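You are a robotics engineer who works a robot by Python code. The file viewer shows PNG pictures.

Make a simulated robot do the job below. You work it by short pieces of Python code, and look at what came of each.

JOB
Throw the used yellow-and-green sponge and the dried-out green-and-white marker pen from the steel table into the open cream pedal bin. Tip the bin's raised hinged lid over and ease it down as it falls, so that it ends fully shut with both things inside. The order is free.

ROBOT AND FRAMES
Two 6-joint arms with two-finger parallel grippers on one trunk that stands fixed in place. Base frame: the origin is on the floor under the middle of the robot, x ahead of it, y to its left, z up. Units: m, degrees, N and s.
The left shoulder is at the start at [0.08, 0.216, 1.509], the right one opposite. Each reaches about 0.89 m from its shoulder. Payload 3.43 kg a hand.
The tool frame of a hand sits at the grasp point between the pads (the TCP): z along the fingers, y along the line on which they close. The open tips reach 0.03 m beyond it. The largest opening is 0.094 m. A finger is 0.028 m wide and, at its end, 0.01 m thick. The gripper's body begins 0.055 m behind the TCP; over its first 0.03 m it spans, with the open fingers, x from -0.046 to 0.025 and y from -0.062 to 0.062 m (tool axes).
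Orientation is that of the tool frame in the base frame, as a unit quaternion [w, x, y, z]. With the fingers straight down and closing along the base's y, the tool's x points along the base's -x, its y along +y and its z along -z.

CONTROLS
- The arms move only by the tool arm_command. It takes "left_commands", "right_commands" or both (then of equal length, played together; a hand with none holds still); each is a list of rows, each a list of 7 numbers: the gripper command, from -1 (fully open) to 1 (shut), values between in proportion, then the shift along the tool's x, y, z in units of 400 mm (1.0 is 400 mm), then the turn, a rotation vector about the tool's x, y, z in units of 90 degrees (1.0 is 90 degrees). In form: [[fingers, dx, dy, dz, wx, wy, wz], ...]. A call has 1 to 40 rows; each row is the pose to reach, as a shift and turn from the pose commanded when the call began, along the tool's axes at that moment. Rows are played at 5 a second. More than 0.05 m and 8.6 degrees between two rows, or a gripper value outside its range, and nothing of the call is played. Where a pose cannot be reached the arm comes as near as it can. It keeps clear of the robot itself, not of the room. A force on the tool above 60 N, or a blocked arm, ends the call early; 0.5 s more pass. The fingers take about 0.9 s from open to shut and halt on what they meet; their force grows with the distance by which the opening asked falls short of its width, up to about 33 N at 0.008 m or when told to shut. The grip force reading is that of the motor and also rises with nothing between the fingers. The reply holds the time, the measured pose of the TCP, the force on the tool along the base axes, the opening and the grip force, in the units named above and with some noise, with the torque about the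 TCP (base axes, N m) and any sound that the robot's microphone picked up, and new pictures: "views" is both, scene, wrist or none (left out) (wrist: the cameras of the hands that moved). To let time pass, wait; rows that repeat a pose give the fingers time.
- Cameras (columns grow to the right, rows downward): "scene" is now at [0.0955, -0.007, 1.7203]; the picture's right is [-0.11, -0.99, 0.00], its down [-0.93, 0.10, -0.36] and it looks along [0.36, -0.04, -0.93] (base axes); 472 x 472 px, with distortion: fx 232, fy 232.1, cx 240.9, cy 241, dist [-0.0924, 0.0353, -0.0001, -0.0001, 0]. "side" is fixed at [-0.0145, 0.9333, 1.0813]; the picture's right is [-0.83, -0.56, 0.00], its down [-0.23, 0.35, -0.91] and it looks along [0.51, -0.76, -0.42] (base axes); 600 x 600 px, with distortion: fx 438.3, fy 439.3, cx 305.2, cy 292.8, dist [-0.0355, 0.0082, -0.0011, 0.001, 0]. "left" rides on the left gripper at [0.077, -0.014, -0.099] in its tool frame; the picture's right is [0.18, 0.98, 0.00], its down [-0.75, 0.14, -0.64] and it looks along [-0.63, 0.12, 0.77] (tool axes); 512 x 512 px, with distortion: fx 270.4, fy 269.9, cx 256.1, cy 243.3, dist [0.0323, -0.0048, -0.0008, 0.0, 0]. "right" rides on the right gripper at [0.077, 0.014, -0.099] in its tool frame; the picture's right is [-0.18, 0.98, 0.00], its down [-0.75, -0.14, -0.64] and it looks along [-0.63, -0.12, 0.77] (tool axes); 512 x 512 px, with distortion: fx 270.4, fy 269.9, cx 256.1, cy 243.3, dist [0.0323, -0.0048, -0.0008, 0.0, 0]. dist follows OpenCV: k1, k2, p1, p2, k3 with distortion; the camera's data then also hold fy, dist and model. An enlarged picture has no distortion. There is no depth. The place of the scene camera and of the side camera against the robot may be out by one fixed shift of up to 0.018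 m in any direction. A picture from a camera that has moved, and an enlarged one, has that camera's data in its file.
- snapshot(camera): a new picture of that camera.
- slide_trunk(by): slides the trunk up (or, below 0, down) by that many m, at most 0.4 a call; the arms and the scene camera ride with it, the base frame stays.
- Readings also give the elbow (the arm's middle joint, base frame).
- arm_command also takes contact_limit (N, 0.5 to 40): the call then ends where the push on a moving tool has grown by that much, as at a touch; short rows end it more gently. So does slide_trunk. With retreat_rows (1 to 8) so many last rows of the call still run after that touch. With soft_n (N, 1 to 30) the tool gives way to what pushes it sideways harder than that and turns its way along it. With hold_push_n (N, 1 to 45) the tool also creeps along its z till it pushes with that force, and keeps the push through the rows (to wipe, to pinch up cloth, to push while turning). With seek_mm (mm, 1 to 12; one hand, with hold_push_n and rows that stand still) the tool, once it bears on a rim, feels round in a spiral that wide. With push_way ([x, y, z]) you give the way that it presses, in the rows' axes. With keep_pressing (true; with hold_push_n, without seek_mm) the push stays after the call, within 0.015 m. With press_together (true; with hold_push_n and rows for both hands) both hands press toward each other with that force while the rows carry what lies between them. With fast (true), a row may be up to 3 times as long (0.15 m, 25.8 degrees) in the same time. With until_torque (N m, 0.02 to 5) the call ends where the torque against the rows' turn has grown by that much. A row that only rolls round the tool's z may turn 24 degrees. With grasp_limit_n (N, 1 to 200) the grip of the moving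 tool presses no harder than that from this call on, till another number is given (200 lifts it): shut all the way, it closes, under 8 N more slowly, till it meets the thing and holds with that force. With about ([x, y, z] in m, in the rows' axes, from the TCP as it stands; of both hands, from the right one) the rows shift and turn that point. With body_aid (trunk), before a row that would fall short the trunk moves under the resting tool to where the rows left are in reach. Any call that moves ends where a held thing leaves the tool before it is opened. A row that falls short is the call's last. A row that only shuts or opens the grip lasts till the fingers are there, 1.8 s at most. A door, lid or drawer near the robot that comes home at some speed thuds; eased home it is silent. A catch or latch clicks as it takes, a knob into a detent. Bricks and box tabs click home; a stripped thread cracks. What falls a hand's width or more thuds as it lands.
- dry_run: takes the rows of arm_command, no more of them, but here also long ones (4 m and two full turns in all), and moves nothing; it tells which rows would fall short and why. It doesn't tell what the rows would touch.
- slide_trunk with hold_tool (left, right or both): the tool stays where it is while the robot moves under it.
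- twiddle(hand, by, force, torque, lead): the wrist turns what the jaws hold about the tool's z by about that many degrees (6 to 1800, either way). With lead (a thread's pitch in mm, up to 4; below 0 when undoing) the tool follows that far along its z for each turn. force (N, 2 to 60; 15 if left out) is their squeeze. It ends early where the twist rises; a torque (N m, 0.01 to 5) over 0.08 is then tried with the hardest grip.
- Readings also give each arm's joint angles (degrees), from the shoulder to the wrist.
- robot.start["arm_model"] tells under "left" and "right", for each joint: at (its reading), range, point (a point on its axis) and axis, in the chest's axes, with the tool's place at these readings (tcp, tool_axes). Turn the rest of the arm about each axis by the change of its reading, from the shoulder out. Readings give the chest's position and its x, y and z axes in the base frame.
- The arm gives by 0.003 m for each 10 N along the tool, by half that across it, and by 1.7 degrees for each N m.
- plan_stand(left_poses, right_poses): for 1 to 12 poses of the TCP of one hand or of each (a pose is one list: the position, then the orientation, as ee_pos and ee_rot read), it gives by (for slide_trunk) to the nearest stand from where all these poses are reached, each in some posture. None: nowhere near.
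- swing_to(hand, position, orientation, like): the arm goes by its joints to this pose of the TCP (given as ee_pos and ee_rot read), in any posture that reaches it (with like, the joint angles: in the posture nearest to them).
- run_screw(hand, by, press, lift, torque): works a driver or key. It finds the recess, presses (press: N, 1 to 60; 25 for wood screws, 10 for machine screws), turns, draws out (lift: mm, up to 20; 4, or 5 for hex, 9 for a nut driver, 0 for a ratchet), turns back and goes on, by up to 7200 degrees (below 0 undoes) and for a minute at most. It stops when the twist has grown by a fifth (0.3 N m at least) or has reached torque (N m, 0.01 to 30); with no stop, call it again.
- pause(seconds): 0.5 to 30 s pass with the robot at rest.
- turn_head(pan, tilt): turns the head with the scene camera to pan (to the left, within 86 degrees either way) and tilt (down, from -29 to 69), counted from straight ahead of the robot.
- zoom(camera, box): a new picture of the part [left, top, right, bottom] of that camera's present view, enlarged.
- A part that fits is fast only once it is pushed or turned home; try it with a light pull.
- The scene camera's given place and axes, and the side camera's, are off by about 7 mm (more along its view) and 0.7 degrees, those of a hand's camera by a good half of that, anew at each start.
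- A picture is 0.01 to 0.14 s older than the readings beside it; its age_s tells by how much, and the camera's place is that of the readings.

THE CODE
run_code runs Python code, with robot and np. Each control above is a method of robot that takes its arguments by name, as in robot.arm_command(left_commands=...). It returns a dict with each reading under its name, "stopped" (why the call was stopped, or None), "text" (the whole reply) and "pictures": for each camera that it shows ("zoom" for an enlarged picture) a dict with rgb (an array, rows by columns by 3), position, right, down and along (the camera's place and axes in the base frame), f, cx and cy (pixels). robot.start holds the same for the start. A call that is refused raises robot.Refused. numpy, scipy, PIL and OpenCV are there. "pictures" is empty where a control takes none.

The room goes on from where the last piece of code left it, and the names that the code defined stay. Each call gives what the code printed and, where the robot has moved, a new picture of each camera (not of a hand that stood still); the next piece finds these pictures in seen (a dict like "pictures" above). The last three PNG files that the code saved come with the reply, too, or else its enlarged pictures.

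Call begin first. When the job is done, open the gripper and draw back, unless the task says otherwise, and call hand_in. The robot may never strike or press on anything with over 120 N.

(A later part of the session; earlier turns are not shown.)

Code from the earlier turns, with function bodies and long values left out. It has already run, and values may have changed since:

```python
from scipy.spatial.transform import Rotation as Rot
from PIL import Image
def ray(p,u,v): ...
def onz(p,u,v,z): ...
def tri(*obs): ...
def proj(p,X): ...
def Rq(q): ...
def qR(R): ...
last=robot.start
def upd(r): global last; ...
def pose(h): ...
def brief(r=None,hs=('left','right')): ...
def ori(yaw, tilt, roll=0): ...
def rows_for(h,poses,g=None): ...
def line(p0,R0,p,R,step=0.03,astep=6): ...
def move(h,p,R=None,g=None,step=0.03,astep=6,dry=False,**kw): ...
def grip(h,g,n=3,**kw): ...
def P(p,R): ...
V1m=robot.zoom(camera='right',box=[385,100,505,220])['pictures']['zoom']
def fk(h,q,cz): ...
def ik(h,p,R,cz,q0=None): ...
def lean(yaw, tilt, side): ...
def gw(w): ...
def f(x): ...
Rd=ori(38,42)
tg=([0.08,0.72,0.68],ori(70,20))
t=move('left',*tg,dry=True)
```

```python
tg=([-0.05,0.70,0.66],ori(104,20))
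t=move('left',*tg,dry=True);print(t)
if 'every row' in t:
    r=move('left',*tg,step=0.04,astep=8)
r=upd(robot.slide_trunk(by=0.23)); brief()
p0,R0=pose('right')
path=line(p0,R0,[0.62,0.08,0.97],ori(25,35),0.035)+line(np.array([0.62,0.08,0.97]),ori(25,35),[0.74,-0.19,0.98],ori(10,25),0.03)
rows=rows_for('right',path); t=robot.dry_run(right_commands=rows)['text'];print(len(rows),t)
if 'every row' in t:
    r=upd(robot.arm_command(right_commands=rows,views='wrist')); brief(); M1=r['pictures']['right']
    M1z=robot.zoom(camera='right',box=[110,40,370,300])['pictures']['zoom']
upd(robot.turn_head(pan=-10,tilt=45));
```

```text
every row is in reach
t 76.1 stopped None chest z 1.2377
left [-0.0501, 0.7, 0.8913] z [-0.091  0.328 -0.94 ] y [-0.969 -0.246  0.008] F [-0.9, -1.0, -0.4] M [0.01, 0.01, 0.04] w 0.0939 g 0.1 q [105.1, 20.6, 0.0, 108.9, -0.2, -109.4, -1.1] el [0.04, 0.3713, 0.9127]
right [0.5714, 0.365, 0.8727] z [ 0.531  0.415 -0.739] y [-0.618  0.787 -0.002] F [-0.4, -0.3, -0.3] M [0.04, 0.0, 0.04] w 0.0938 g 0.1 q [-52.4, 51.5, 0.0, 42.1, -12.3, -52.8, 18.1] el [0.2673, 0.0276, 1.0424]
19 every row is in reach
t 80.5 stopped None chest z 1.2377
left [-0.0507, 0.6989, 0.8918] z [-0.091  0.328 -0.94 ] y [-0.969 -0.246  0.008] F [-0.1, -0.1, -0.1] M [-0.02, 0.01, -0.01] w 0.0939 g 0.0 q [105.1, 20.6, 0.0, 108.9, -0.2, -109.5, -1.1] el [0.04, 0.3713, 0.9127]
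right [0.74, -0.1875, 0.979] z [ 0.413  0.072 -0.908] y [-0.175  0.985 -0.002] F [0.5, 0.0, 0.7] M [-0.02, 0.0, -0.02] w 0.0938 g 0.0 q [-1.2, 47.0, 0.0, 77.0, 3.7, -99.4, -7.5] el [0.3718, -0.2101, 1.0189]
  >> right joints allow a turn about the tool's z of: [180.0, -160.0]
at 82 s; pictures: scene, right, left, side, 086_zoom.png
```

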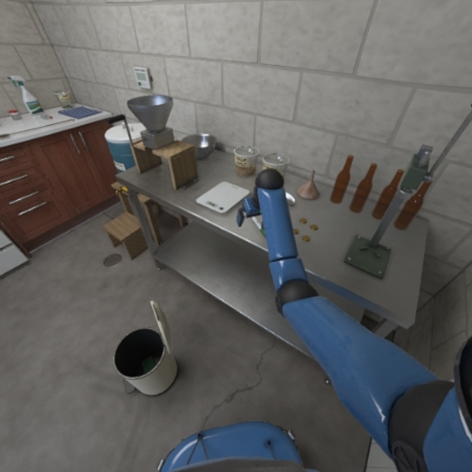

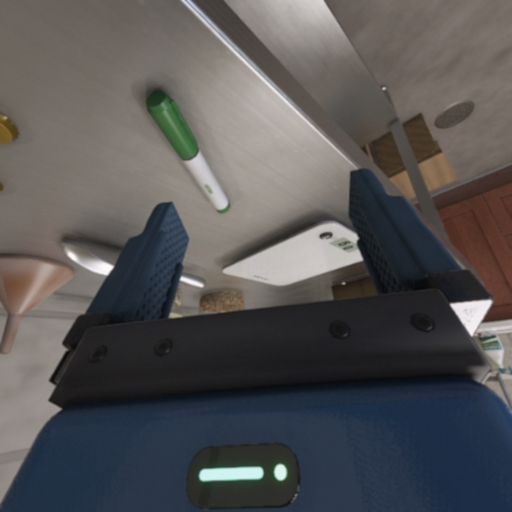

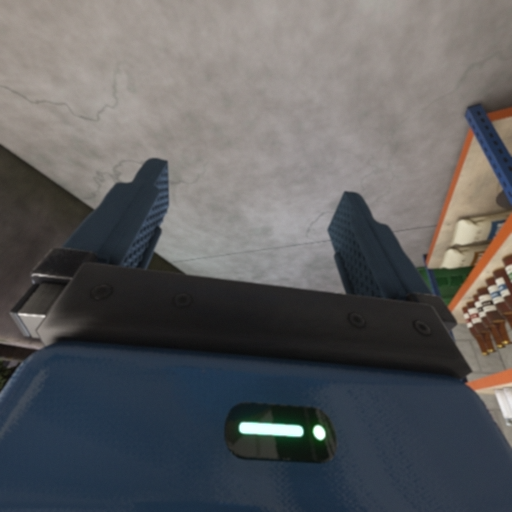

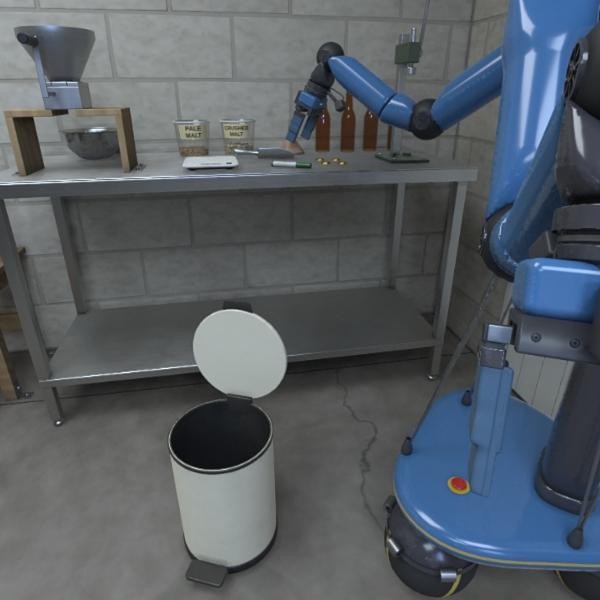

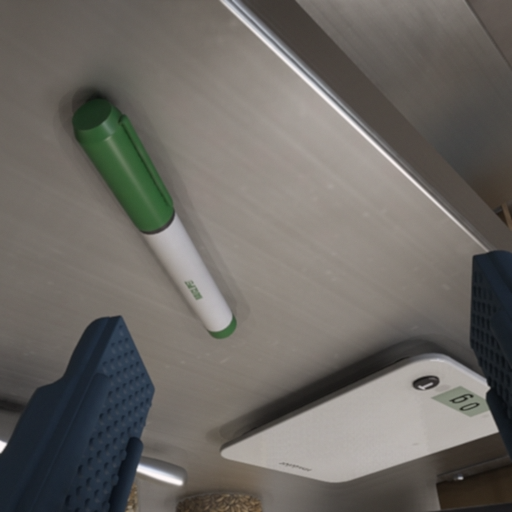

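```python
a=tri((M1z,93,114),(V1m,142,122)); b=tri((M1z,223,328),(V1m,384,386)); c=tri((M1z,193,290),(V1m,326,317))
print(a,b,c)
ma=onz(M1z,93,114,0.871); mb=onz(M1z,223,328,0.871); print(ma,mb,np.degrees(np.arctan2(*(mb-ma)[1::-1])))
print(onz(V1m,142,122,0.871),onz(V1m,384,386,0.871))
mc=(a[0]+b[0])/2
Rm=ori(12,25); zm=Rm.apply([0,0,1])
tipm=np.array([mc[0]+0.003,mc[1],0.862+0.008]); pm=tipm-0.03*zm
print(pm,ik('right',pm,Rm,1.2377))
t=move('right',pm-0.045*zm,Rm,dry=True);print(t)
if 'every row' in t:
    r=move('right',pm-0.045*zm,Rm,g=gw(0.055),step=0.015,views='wrist'); brief(hs=['right']); M2=r['pictures']['right']
    M2z=robot.zoom(camera='right',box=[130,40,390,300])['pictures']['zoom']
```

```text
(array([ 0.7517, -0.2475,  0.8632]), [0.0002, 0.0002]) (array([ 0.8889, -0.2166,  0.8628]), [0.0001, 0.0001]) (array([ 0.8409, -0.2267,  0.8712]), [0.0002, 0.0002])
[ 0.74570696 -0.24507169  0.871     ] [ 0.87660404 -0.21555701  0.871     ] 12.706560706621728
[ 0.74645153 -0.2489784   0.871     ] [ 0.87939249 -0.21907805  0.871     ]
[ 0.81089851 -0.23468602  0.89718923] (array([  3.3,  58.3,   0. ,  38.9,   6.7, -73.2, -15.8]), 0.0, array([[ 0.407, -0.234,  1.079],
       [ 0.726, -0.253,  1.083]]))
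every row is in reach
t 83.8 stopped None chest z 1.2377
right [0.7914, -0.2417, 0.939] z [ 0.415  0.085 -0.906] y [-0.207  0.978 -0.003] F [-0.1, 0.7, 0.3] M [0.02, -0.02, -0.02] w 0.0705 g 0.2 q [3.9, 54.3, 0.0, 54.7, 6.5, -84.7, -15.1] el [0.3926, -0.2352, 1.0567]
  >> right joints allow a turn about the tool's z of: [180.0, -150.0]
at 84 s; pictures: scene, right, side, 091_zoom.png
```

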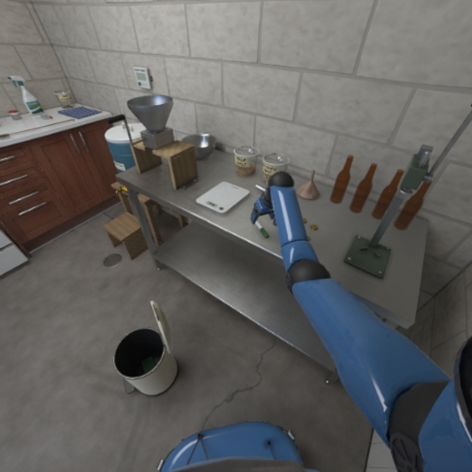

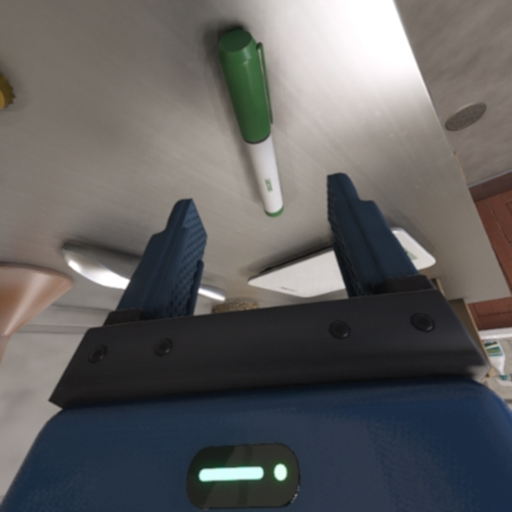

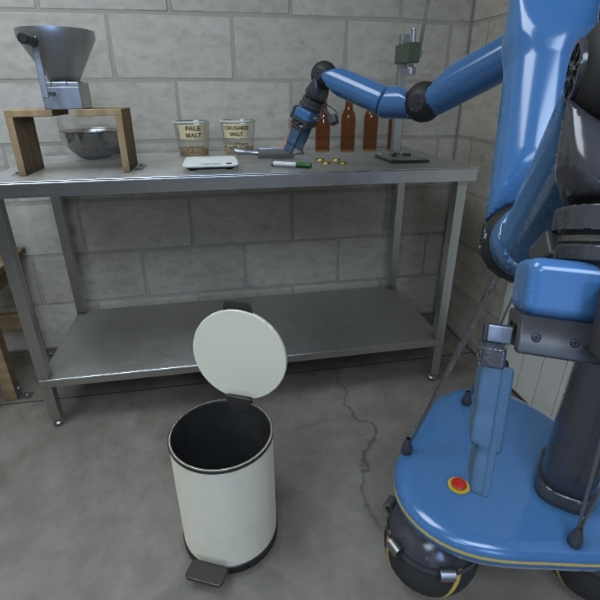

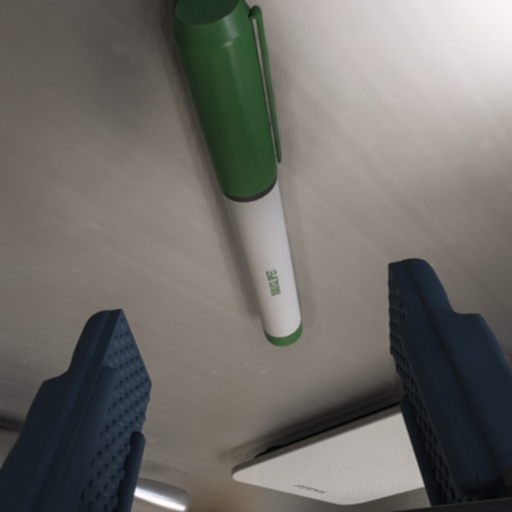

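```python
a=tri((M1z,93,114),(V1m,142,122),(M2,235,39)); c=tri((M1z,193,290),(V1m,326,317),(M2z,273,282)); print(a,c)
r=move('right',pm+[0.002,0.001,0.002],Rm,step=0.008,contact_limit=4); brief(hs=['right'])
if not r['stopped']:
    p,R=pose('right'); r=move('right',p+[0,0,-0.014],R,step=0.002,contact_limit=3); brief(hs=['right'])
robot.zoom(camera='side',box=[260,115,330,185]);
```

```text
(array([ 0.7505, -0.247 ,  0.8644]), [0.0001, 0.0009, 0.001]) (array([ 0.8385, -0.226 ,  0.8738]), [0.0004, 0.0014, 0.0017])
t 86.8 stopped None chest z 1.2377
right [0.8143, -0.234, 0.8979] z [ 0.413  0.092 -0.906] y [-0.207  0.978  0.005] F [-0.3, 0.1, 0.1] M [-0.02, -0.02, 0.01] w 0.0557 g 0.1 q [3.3, 59.4, 0.0, 37.2, 7.1, -72.6, -15.9] el [0.4108, -0.2363, 1.0855]
  >> right joints allow a turn about the tool's z of: [180.0, -150.0]
t 88.5 stopped stopped in row 6 (right hand): the force on the tool changed by as much as was asked; the commanded pose now lies on the row's line, as far along as the tool got chest z 1.2377
right [0.8132, -0.2335, 0.894] z [ 0.413  0.092 -0.906] y [-0.207  0.978  0.005] F [-0.1, -0.3, 0.2] M [-0.03, -0.01, 0.03] w 0.0557 g 0.0 q [3.2, 59.6, 0.0, 35.8, 7.0, -71.3, -15.9] el [0.4106, -0.2317, 1.09]
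  >> right joints allow a turn about the tool's z of: [180.0, -150.0]
  >> stopped in row 6 (right hand): the force on the tool changed by as much as was asked; the commanded pose now lies on the row's line, as far along as the tool got
at 88 s; pictures: scene, right, side, 095_zoom.png
```

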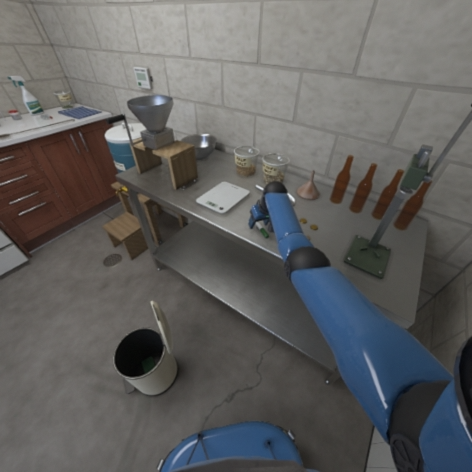

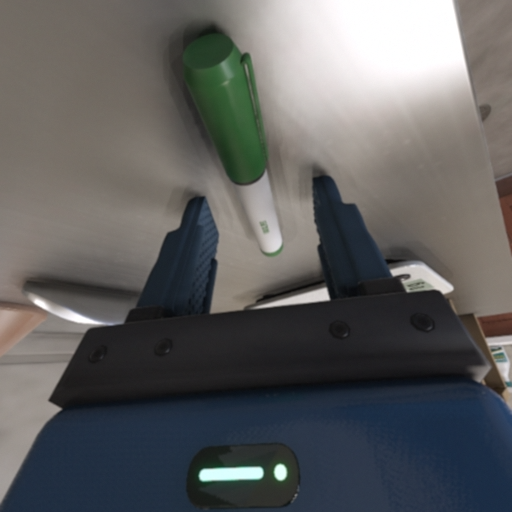

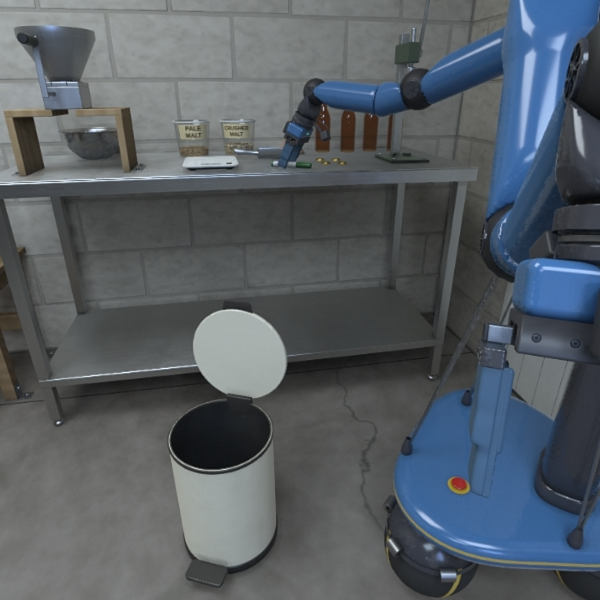

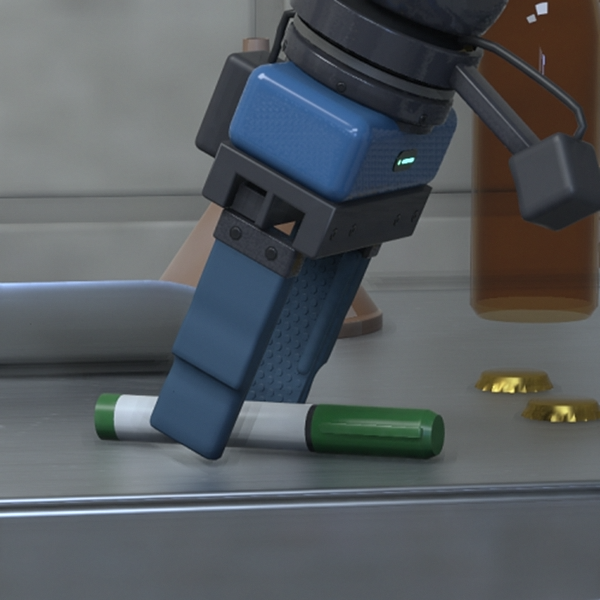

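```python
p,R=pose('right'); r=move('right',p+[-0.003,-0.001,0.001],R)
r=grip('right',1.0,n=6,grasp_limit_n=18); brief(hs=['right'])
p,R=pose('right'); r=move('right',p+[-0.02,0,0.06],R,step=0.01,views='wrist'); brief(hs=['right'])
robot.zoom(camera='side',box=[255,95,345,185]);
```

```text
t 92.4 stopped None chest z 1.239
right [0.8108, -0.2344, 0.8944] z [ 0.411  0.091 -0.907] y [-0.205  0.979  0.006] F [-0.2, -0.9, 1.0] M [-0.02, -0.03, 0.02] w 0.0161 g 16.2 q [3.3, 58.3, 0.0, 38.6, 7.0, -72.9, -15.8] el [0.4086, -0.2347, 1.0812]
  >> right joints allow a turn about the tool's z of: [180.0, -150.0]
t 94.2 stopped None chest z 1.239
right [0.7909, -0.2341, 0.955] z [ 0.411  0.091 -0.907] y [-0.205  0.979  0.006] F [-0.6, -0.7, 0.0] M [0.03, -0.01, -0.01] w 0.0161 g 15.7 q [3.5, 54.9, 0.0, 56.5, 6.7, -87.3, -14.2] el [0.3966, -0.2349, 1.0598]
  >> right joints allow a turn about the tool's z of: [180.0, -150.0]
at 94 s; pictures: scene, right, side, 100_zoom.png
```

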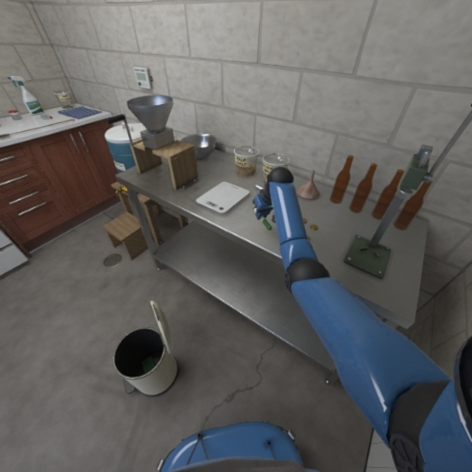

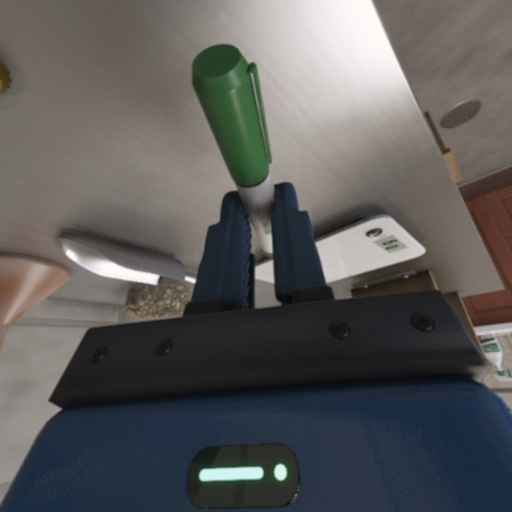

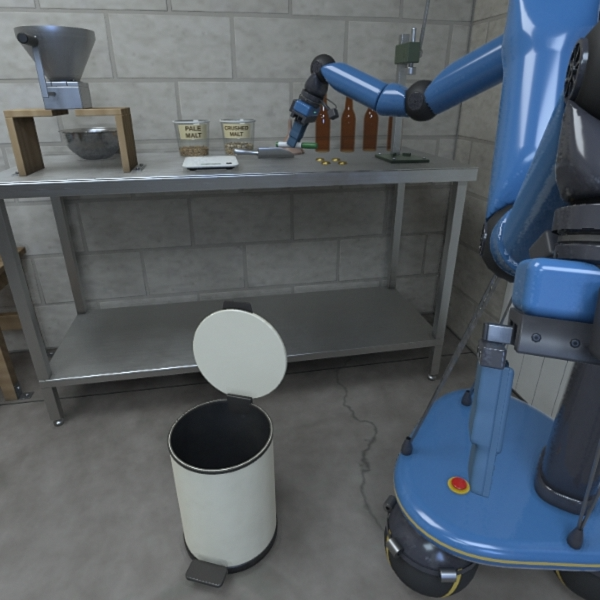

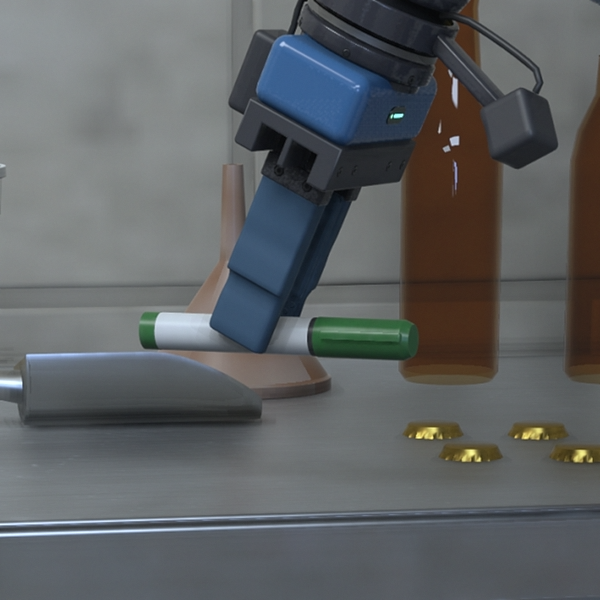

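```python
p0,R0=pose('right')
w1=np.array([0.72,-0.18,0.98]);w2=np.array([0.62,0.08,0.97]);w3=np.array([0.579,0.364,0.87])
path=line(p0,R0,w1,ori(12,28),0.02)+line(w1,ori(12,28),w2,ori(25,35),0.025)+line(w2,ori(25,35),w3,Rd,0.022)
rows=rows_for('right',path); t=robot.dry_run(right_commands=rows)['text'];print(len(rows),t)
assert 'every row' in t
r=upd(robot.arm_command(right_commands=rows)); brief(hs=['right'])
assert not r['stopped'] and r['right_gripper_width']>0.012
r=upd(robot.slide_trunk(by=-0.33)); brief(hs=['right'])
r=upd(robot.slide_trunk(by=0.385-last['right_ee_pos'][2],contact_limit=5)); brief()
upd(robot.turn_head(pan=30,tilt=50));
robot.zoom(camera='side',box=[130,270,380,520]);
```

```text
31 every row is in reach
t 100.9 stopped None chest z 1.239
right [0.5758, 0.3636, 0.8687] z [ 0.53   0.412 -0.742] y [-0.616  0.788 -0.002] F [-0.9, -0.2, -0.7] M [0.06, 0.0, -0.04] w 0.0161 g 15.8 q [-51.9, 52.4, 0.0, 39.6, -12.0, -51.4, 17.8] el [0.2696, 0.0285, 1.0467]
  >> right joints allow a turn about the tool's z of: [150.0, -190.0]
t 105.3 stopped None chest z 0.9099
right [0.5764, 0.363, 0.5387] z [ 0.529  0.412 -0.742] y [-0.617  0.787 -0.003] F [-0.1, 0.1, 0.4] M [0.02, 0.02, 0.01] w 0.0161 g 16.1 q [-51.8, 52.3, 0.0, 39.4, -12.0, -51.2, 17.8] el [0.2713, 0.0294, 0.7186]
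t 115.5 stopped None chest z 0.7555
left [-0.0514, 0.7005, 0.4096] z [-0.092  0.331 -0.939] y [-0.969 -0.246  0.008] F [-0.5, -0.8, -0.2] M [0.01, 0.0, 0.0] w 0.0939 g 0.0 q [105.1, 20.7, 0.0, 108.9, -0.2, -109.5, -1.0] el [0.036, 0.3738, 0.4253]
right [0.5773, 0.3634, 0.3846] z [ 0.529  0.412 -0.742] y [-0.617  0.787 -0.003] F [0.4, 0.4, -0.7] M [0.02, 0.0, 0.0] w 0.0161 g 15.7 q [-51.9, 52.5, 0.0, 39.5, -12.0, -51.4, 17.8] el [0.2719, 0.026, 0.5621]
at 117 s; pictures: scene, right, left, side, 107_zoom.png
```

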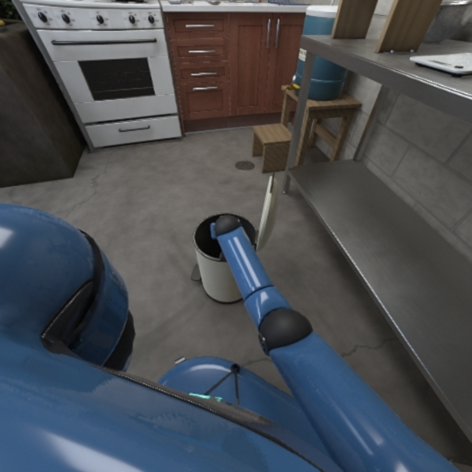

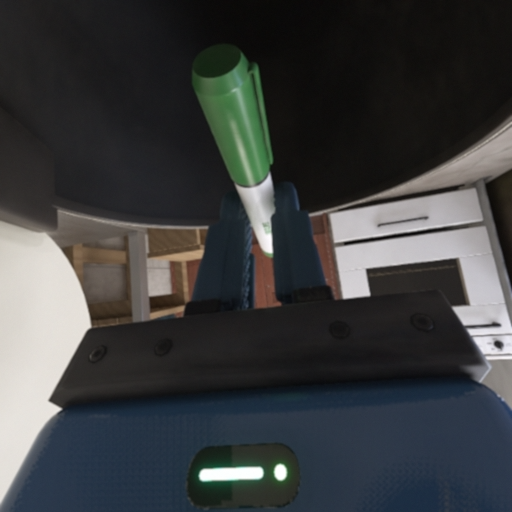

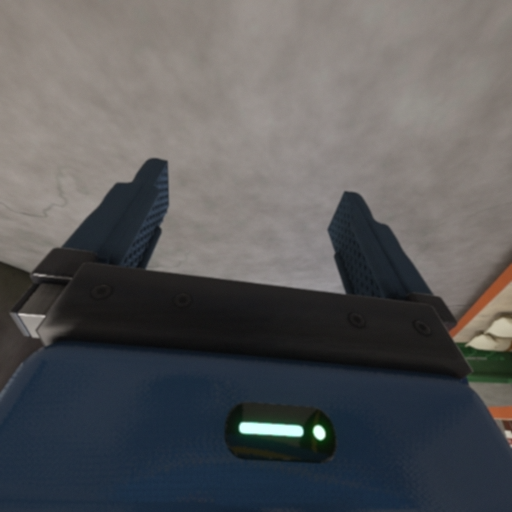

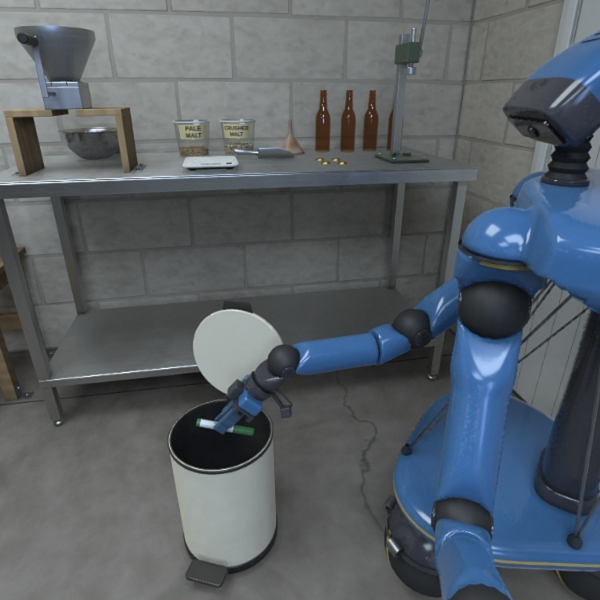

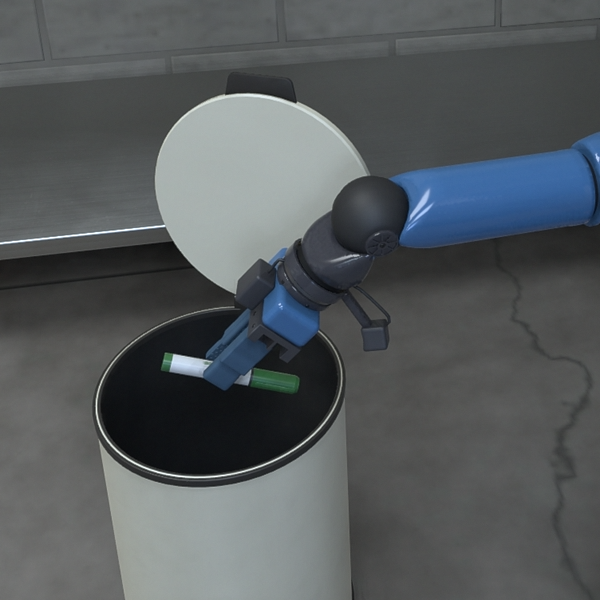

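```python
r=grip('right',-1.0,n=6); brief(hs=['right'])
r=upd(robot.slide_trunk(by=0.36)); brief(hs=['right'])
tg=([0.46,0.0,0.78],ori(25,20))
t=move('right',*tg,dry=True);print(t)
if 'every row' in t:
    r=move('right',*tg); brief()
upd(robot.turn_head(pan=25,tilt=55));
robot.zoom(camera='scene',box=[160,190,280,310]);
```

```text
t 119.2 stopped None chest z 0.7555
right [0.5771, 0.3633, 0.3845] z [ 0.529  0.412 -0.742] y [-0.617  0.787 -0.003] F [-0.1, -0.6, -0.1] M [-0.02, 0.01, -0.01] w 0.0938 g 0.1 q [-51.9, 52.5, 0.0, 39.6, -12.0, -51.5, 17.8] el [0.2719, 0.026, 0.5621]
  >> right joints allow a turn about the tool's z of: [150.0, -190.0]
  >> heard: thud
t 124.1 stopped None chest z 1.113
right [0.5769, 0.3632, 0.7442] z [ 0.529  0.412 -0.742] y [-0.617  0.787 -0.003] F [-0.4, -0.4, -0.4] M [0.0, 0.0, 0.03] w 0.0938 g 0.0 q [-51.9, 52.4, 0.0, 39.9, -11.9, -51.8, 17.7] el [0.2733, 0.0264, 0.9198]
right hand would fall short: row 13 (row 13: joint 5 at its end (1 is at the shoulder); short by 0.007 m and 1.0 degrees; the last pose is in reach with the trunk moved by 0.05 m; with body_aid the robot looks for a place from which the rows are in reach)
at 125 s; pictures: scene, right, left, side, 113_zoom.png
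```

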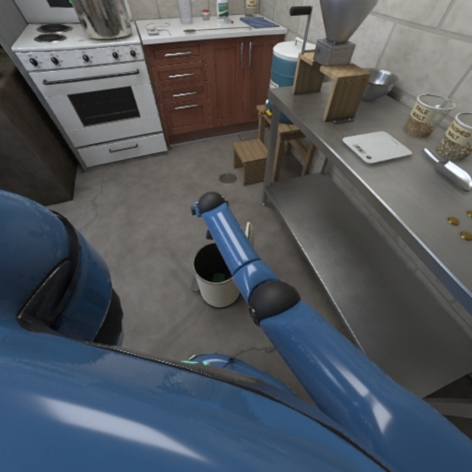

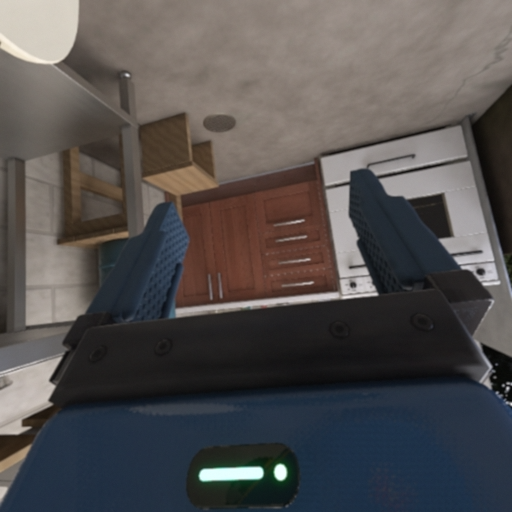

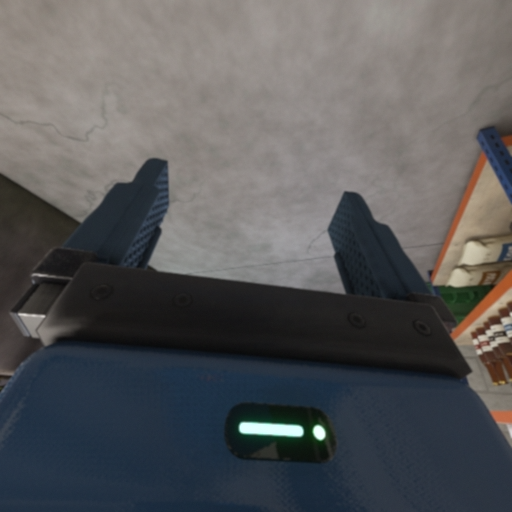

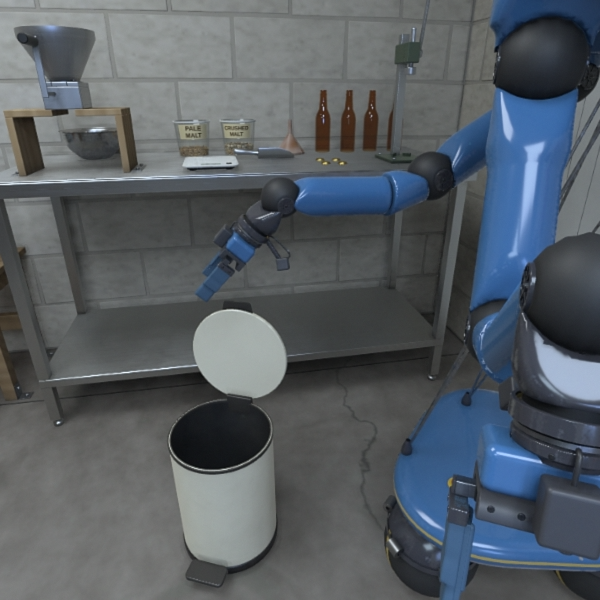

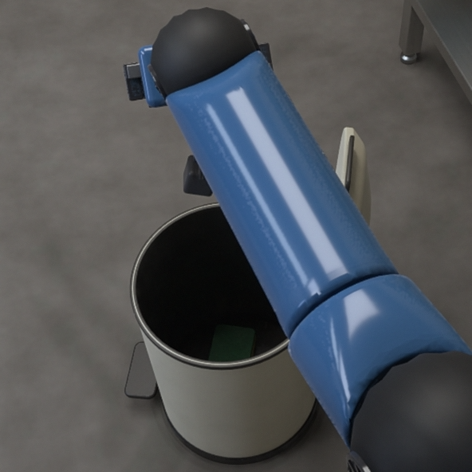

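```python
tg=([0.52,-0.08,0.84],ori(20,45))
t=move('right',*tg,dry=True);print(t)
if 'every row' in t:
    r=move('right',*tg); brief(hs=['right'])
p0,R0=pose('left')
w1=np.array([0.32,0.68,0.74]);w2=np.array([0.63,0.40,0.70])
path=line(p0,R0,w1,ori(55,15),0.04,7)+line(w1,ori(55,15),w2,ori(0,0),0.035,7)
rows=rows_for('left',path); t=robot.dry_run(left_commands=rows)['text'];print(len(rows),t)
if 'every row' in t:
    r=upd(robot.arm_command(left_commands=rows,views='wrist')); brief(hs=['left']); L5=r['pictures']['left']
    robot.zoom(camera='left',box=[120,0,340,200]);
```

```text
every row is in reach
t 128.8 stopped None chest z 1.113
right [0.5198, -0.0817, 0.8398] z [ 0.661  0.242 -0.71 ] y [-0.346  0.938 -0.002] F [-0.1, -0.8, 1.3] M [0.0, 0.01, 0.0] w 0.0938 g 0.0 q [-15.6, 8.4, 0.0, 133.3, 3.3, -96.9, -3.0] el [0.1672, -0.1943, 0.758]
  >> right joints allow a turn about the tool's z of: [170.0, -170.0]
22 every row is in reach
t 133.8 stopped None chest z 1.113
left [0.6285, 0.4, 0.6993] z [ 0.    -0.006 -1.   ] y [-0.002  1.    -0.006] F [0.0, -1.4, 0.1] M [0.02, -0.01, 0.03] w 0.0939 g 0.1 q [18.6, 40.4, 0.0, 64.2, 0.1, -104.7, -18.5] el [0.3295, 0.3001, 0.8616]
  >> left joints allow a turn about the tool's z of: [150.0, -190.0]
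at 134 s; pictures: scene, right, left, side, 119_zoom.png
```

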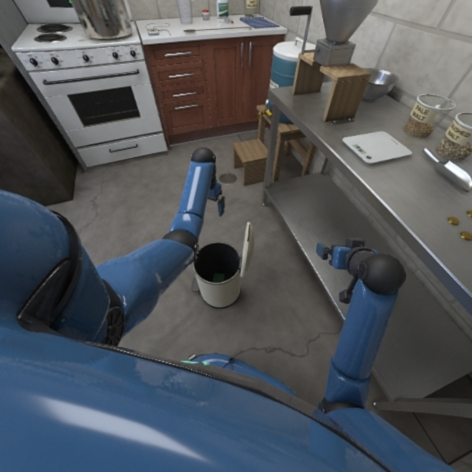

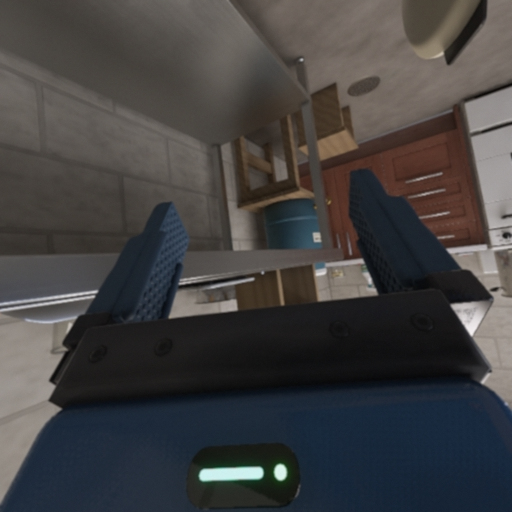

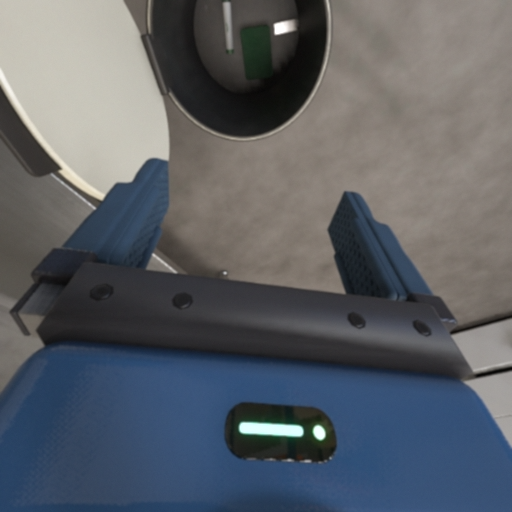

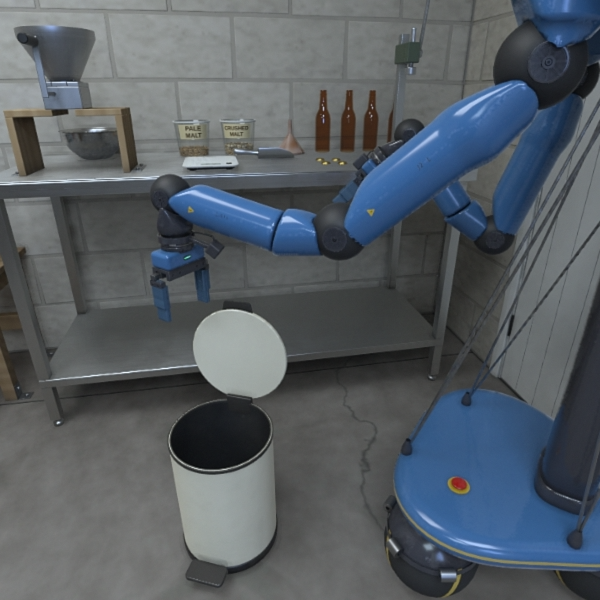

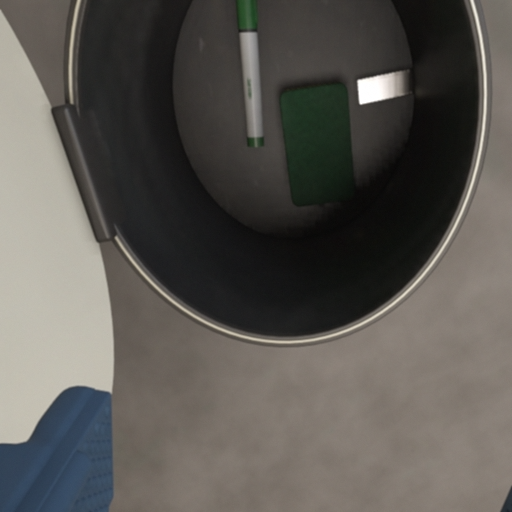

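```python
ax=np.array([0.938,0.347,0]);ax/=np.linalg.norm(ax); uu=np.array([-ax[1],ax[0],0]); ez=np.array([0,0,1.])
Hh=np.array([0.634,0.257,0.348])
def lidframe(th):
    t=np.radians(th); return np.cos(t)*uu+np.sin(t)*ez, -np.sin(t)*uu+np.cos(t)*ez
def lidpose(th,phi,r=0.25,nn=0.008,aa=0.0,H=None):
    H=Hh if H is None else H
    e,n=lidframe(th); f=np.radians(phi)
    z=-np.cos(f)*e+np.sin(f)*ax; y=-n; x=np.cross(y,z)
    return H+r*e+nn*n+aa*ax-0.03*z, Rot.from_matrix(np.stack([x,y,z],1))
for phi in (30,45,60):
  for cz in (1.0,0.9,0.82):
    q=[-10,20,0,100,0,-80,20];out=[]
    for th in (97,80,60,40,20,0):
        q,err,pts=ik('left',*lidpose(th,phi),cz,q); out.append((th,err,q[[0,1,3,4,5,6]].astype(int).tolist()))
    print(phi,cz,out,pts.tolist())
```

```text
30 1.0 [(97, 0.0, [-7, 22, 95, -18, -93, 20]), (80, 0.0, [9, 15, 105, 2, -90, 14]), (60, 0.0, [29, 12, 100, 30, -84, 4]), (40, 0.0, [44, 16, 77, 55, -81, -12]), (20, 0.0475, [53, 39, 12, 75, -78, -47]), (0, 0.4916, [55, 32, 12, 84, -73, -44])] [[0.209, 0.402, 0.715], [0.323, 0.565, 0.465]]
30 0.9 [(97, 0.0, [-7, 30, 103, -19, -107, 15]), (80, 0.0, [9, 24, 113, 3, -106, 15]), (60, 0.0, [29, 19, 110, 30, -98, 12]), (40, 0.0, [44, 18, 92, 54, -91, 1]), (20, 0.0, [53, 24, 57, 72, -89, -17]), (0, 0.2249, [56, 37, 12, 85, -85, -40])] [[0.219, 0.423, 0.635], [0.342, 0.605, 0.403]]
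30 0.82 [(97, 0.0515, [-7, 37, 106, -21, -115, 11]), (80, 0.0522, [9, 32, 116, 3, -115, 16]), (60, 0.0, [29, 27, 115, 32, -109, 19]), (40, 0.0, [44, 22, 101, 55, -99, 12]), (20, 0.0, [53, 23, 75, 73, -93, -2]), (0, 0.0292, [56, 42, 12, 86, -93, -35])] [[0.23, 0.44, 0.576], [0.363, 0.637, 0.362]]
45 1.0 [(97, 0.0, [-9, 13, 101, -25, -77, 23]), (80, 0.0, [6, 6, 110, -2, -71, 17]), (60, 0.0, [27, 3, 106, 29, -65, 3]), (40, 0.0, [43, 7, 85, 58, -65, -14]), (20, 0.0, [52, 22, 39, 83, -71, -39]), (0, 0.3657, [54, 29, 12, 96, -68, -48])] [[0.202, 0.386, 0.703], [0.31, 0.536, 0.441]]
45 0.9 [(97, 0.0, [-9, 20, 111, -25, -92, 16]), (80, 0.0, [6, 14, 120, -2, -89, 16]), (60, 0.0, [27, 9, 117, 26, -81, 12]), (40, 0.0, [43, 8, 101, 53, -75, 1]), (20, 0.0, [52, 13, 72, 76, -75, -15]), (0, 0.0831, [55, 33, 12, 96, -79, -44])] [[0.211, 0.408, 0.62], [0.327, 0.576, 0.374]]
45 0.82 [(97, 0.0, [-9, 29, 115, -26, -104, 11]), (80, 0.0, [6, 24, 124, -2, -103, 16]), (60, 0.0, [27, 17, 124, 26, -94, 18]), (40, 0.0, [43, 12, 110, 51, -83, 12]), (20, 0.0, [52, 13, 87, 73, -79, 0]), (0, 0.0, [55, 21, 49, 93, -81, -19])] [[0.172, 0.352, 0.495], [0.334, 0.59, 0.356]]
60 1.0 [(97, 0.0, [-11, 6, 102, -36, -59, 32]), (80, 0.0, [3, 0, 110, -12, -50, 24]), (60, 0.0, [24, -3, 106, 27, -43, 4]), (40, 0.0, [40, 0, 88, 65, -46, -20]), (20, 0.0, [50, 12, 52, 95, -57, -42]), (0, 0.2561, [51, 26, 12, 112, -62, -54])] [[0.199, 0.366, 0.691], [0.304, 0.498, 0.419]]
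60 0.9 [(97, 0.0, [-11, 12, 114, -32, -74, 21]), (80, 0.0, [3, 5, 122, -10, -68, 20]), (60, 0.0, [24, 0, 120, 21, -59, 13]), (40, 0.0, [40, 0, 106, 53, -55, 0]), (20, 0.0, [50, 4, 80, 81, -58, -16]), (0, 0.0, [53, 20, 34, 106, -68, -39])] [[0.175, 0.343, 0.572], [0.316, 0.531, 0.356]]
60 0.82 [(97, 0.0, [-11, 19, 120, -30, -86, 14]), (80, 0.0, [3, 14, 129, -9, -83, 17]), (60, 0.0, [24, 7, 128, 18, -74, 19]), (40, 0.0, [40, 3, 116, 46, -65, 12]), (20, 0.0, [50, 3, 96, 72, -61, 0]), (0, 0.0, [53, 9, 66, 97, -63, -15])] [[0.136, 0.291, 0.468], [0.316, 0.531, 0.356]]
at 134 s; pictures: none, as the robot has not moved
```

```python
def go(h,p,R,**kw):
    t=move(h,p,R,dry=True)
    if 'every row' not in t:
        print('NOT REACHED',t); return None
    r=move(h,p,R,**kw); brief(hs=[h]); return r
r=go('left',[0.57,0.42,0.60],ori(-60,12),views='wrist'); A1=r['pictures']['left']
A1z=robot.zoom(camera='left',box=[120,20,420,320])['pictures']['zoom']
r=go('left',[0.53,0.36,0.70],ori(-10,12))
r=go('left',[0.50,0.20,0.68],ori(20,12))
r=go('left',[0.47,0.18,0.60],ori(20,15),views='wrist'); A2=r['pictures']['left']
A2z=robot.zoom(camera='left',box=[130,30,430,330])['pictures']['zoom']
Image.fromarray(A1['rgb']).save('A1.png')
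Image.fromarray(A1z['rgb']).save('A1z.png')
Image.fromarray(A2z['rgb']).save('A2z.png')
```

```text
t 136.4 stopped None chest z 1.113
left [0.5714, 0.421, 0.5986] z [ 0.102 -0.174 -0.98 ] y [0.865 0.501 0.001] F [-0.9, 0.2, 1.1] M [0.03, -0.02, -0.01] w 0.0939 g 0.0 q [27.1, 29.2, 0.0, 65.2, 11.6, -93.5, -86.3] el [0.2659, 0.3125, 0.813]
  >> left joints allow a turn about the tool's z of: [80.0, -250.0]
t 138.7 stopped None chest z 1.113
left [0.5279, 0.3592, 0.7008] z [ 0.207 -0.034 -0.978] y [0.174 0.985 0.002] F [-0.3, -0.5, -0.5] M [0.02, -0.01, 0.02] w 0.0939 g 0.0 q [20.3, 16.7, 0.0, 103.2, 6.4, -109.2, -27.7] el [0.21, 0.2664, 0.777]
  >> left joints allow a turn about the tool's z of: [140.0, -200.0]
t 140.2 stopped None chest z 1.1121
left [0.5014, 0.2007, 0.6811] z [ 0.196  0.07  -0.978] y [-0.339  0.941  0.   ] F [-0.6, 0.2, 0.2] M [-0.02, -0.03, 0.0] w 0.0939 g 0.0 q [-4.4, 8.0, 0.0, 111.3, -5.2, -108.3, 22.2] el [0.1678, 0.2094, 0.7565]
  >> left joints allow a turn about the tool's z of: [190.0, -150.0]
t 141.2 stopped None chest z 1.1121
left [0.4696, 0.1802, 0.5975] z [ 0.241  0.085 -0.967] y [-0.341  0.94  -0.003] F [0.3, -1.0, 0.6] M [0.02, -0.02, -0.03] w 0.0939 g 0.0 q [-8.8, -1.3, 0.0, 106.4, -6.8, -92.1, 27.8] el [0.1105, 0.2131, 0.7504]
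  >> left joints allow a turn about the tool's z of: [200.0, -140.0]
at 141 s; pictures: scene, left, side, A1.png, A1z.png, A2z.png
```

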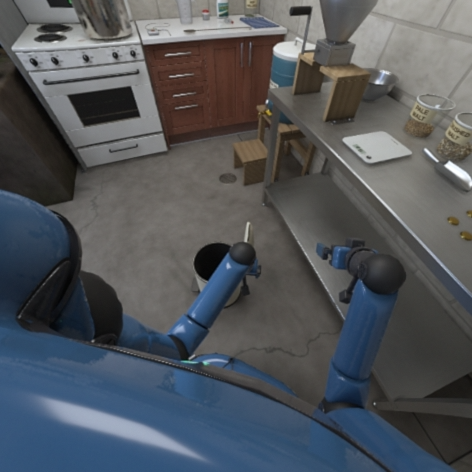

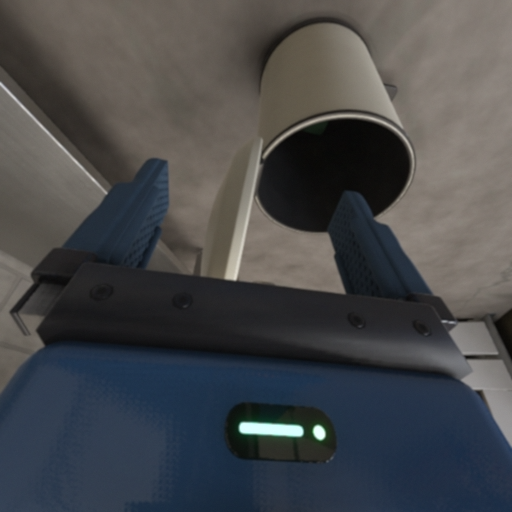

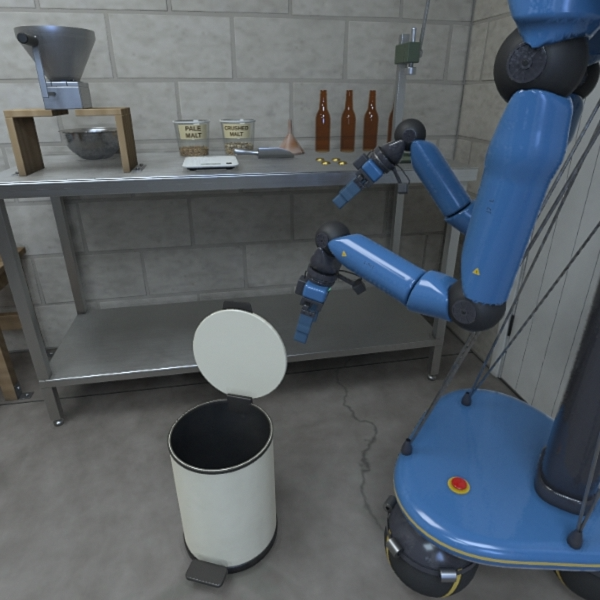

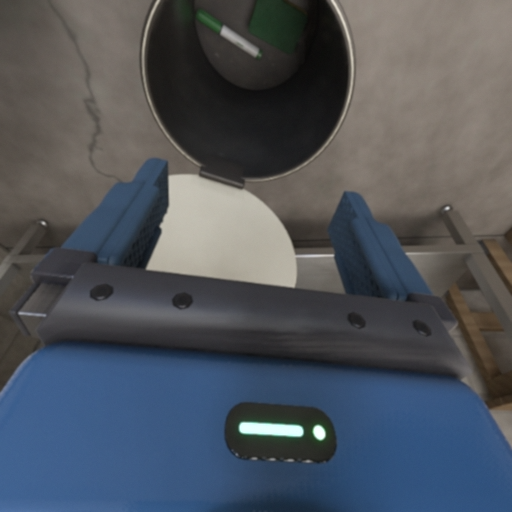

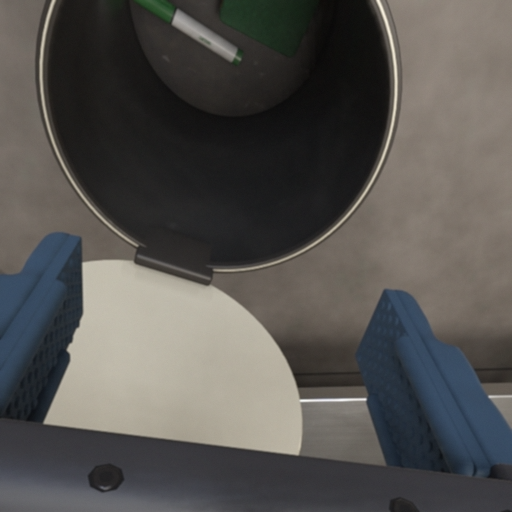

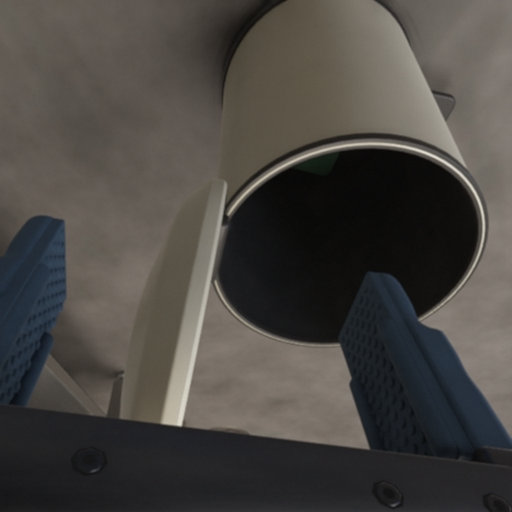

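```python
pg,Rg=lidpose(97,50); zg=Rg.apply([0,0,1]); print(pg,zg)
print(ik('left',pg-0.07*zg,Rg,1.11),ik('left',pg-0.07*zg,Rg,0.84))
r=go('left',[0.48,0.18,0.68],ori(22,35))
r=go('left',pg-0.07*zg,Rg,step=0.02)
r=upd(robot.slide_trunk(by=0.85-last['chest position'][2],hold_tool='left')); brief()
B1=robot.snapshot(camera='left')['pictures']['left']
B1z=robot.zoom(camera='left',box=[150,90,350,290])['pictures']['zoom']
```

```text
[0.6265874  0.21080052 0.61430147] [ 0.69127962  0.33925377 -0.63799637]
(array([-15.4,   2.5,   0. , 101.3, -34. , -65.9,  35.7]), 0.0, array([[0.131, 0.202, 0.75 ],
       [0.436, 0.118, 0.79 ]])) (array([ -15.3,   25. ,    0. ,  126.7,  -32.2, -106.8,   10. ]), 0.0, array([[0.26 , 0.166, 0.528],
       [0.436, 0.118, 0.79 ]]))
t 142.5 stopped None chest z 1.1121
left [0.48, 0.1797, 0.6812] z [ 0.532  0.213 -0.82 ] y [-0.376  0.927 -0.003] F [0.4, -0.5, 0.6] M [-0.03, 0.04, 0.02] w 0.0939 g 0.0 q [-15.3, -6.0, 0.0, 121.3, -20.2, -86.4, 33.4] el [0.0784, 0.2141, 0.7479]
  >> left joints allow a turn about the tool's z of: [200.0, -130.0]
t 144.1 stopped None chest z 1.1121
left [0.5791, 0.1865, 0.6596] z [ 0.691  0.342 -0.637] y [-0.347  0.93   0.123] F [0.5, 0.3, -0.4] M [0.02, -0.01, 0.01] w 0.0939 g 0.0 q [-15.5, 2.5, 0.0, 101.3, -34.2, -65.9, 35.9] el [0.1306, 0.2036, 0.7522]
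  >> left joints allow a turn about the tool's z of: [200.0, -130.0]
t 148.5 stopped None chest z 0.8519
left [0.5786, 0.1877, 0.662] z [ 0.692  0.341 -0.637] y [-0.346  0.93   0.121] F [0.3, 0.3, 0.7] M [0.01, 0.01, 0.01] w 0.0939 g 0.0 q [-15.5, 23.5, 0.0, 126.4, -32.1, -105.2, 11.1] el [0.2506, 0.1714, 0.5352]
right [0.521, -0.0814, 0.578] z [ 0.663  0.243 -0.709] y [-0.346  0.938 -0.002] F [0.1, 0.5, -0.2] M [-0.03, -0.03, 0.04] w 0.0938 g 0.1 q [-15.6, 8.1, 0.0, 133.1, 3.2, -96.4, -3.1] el [0.1627, -0.1907, 0.5]
at 148 s; pictures: scene, right, left, side, 138_zoom.png
```

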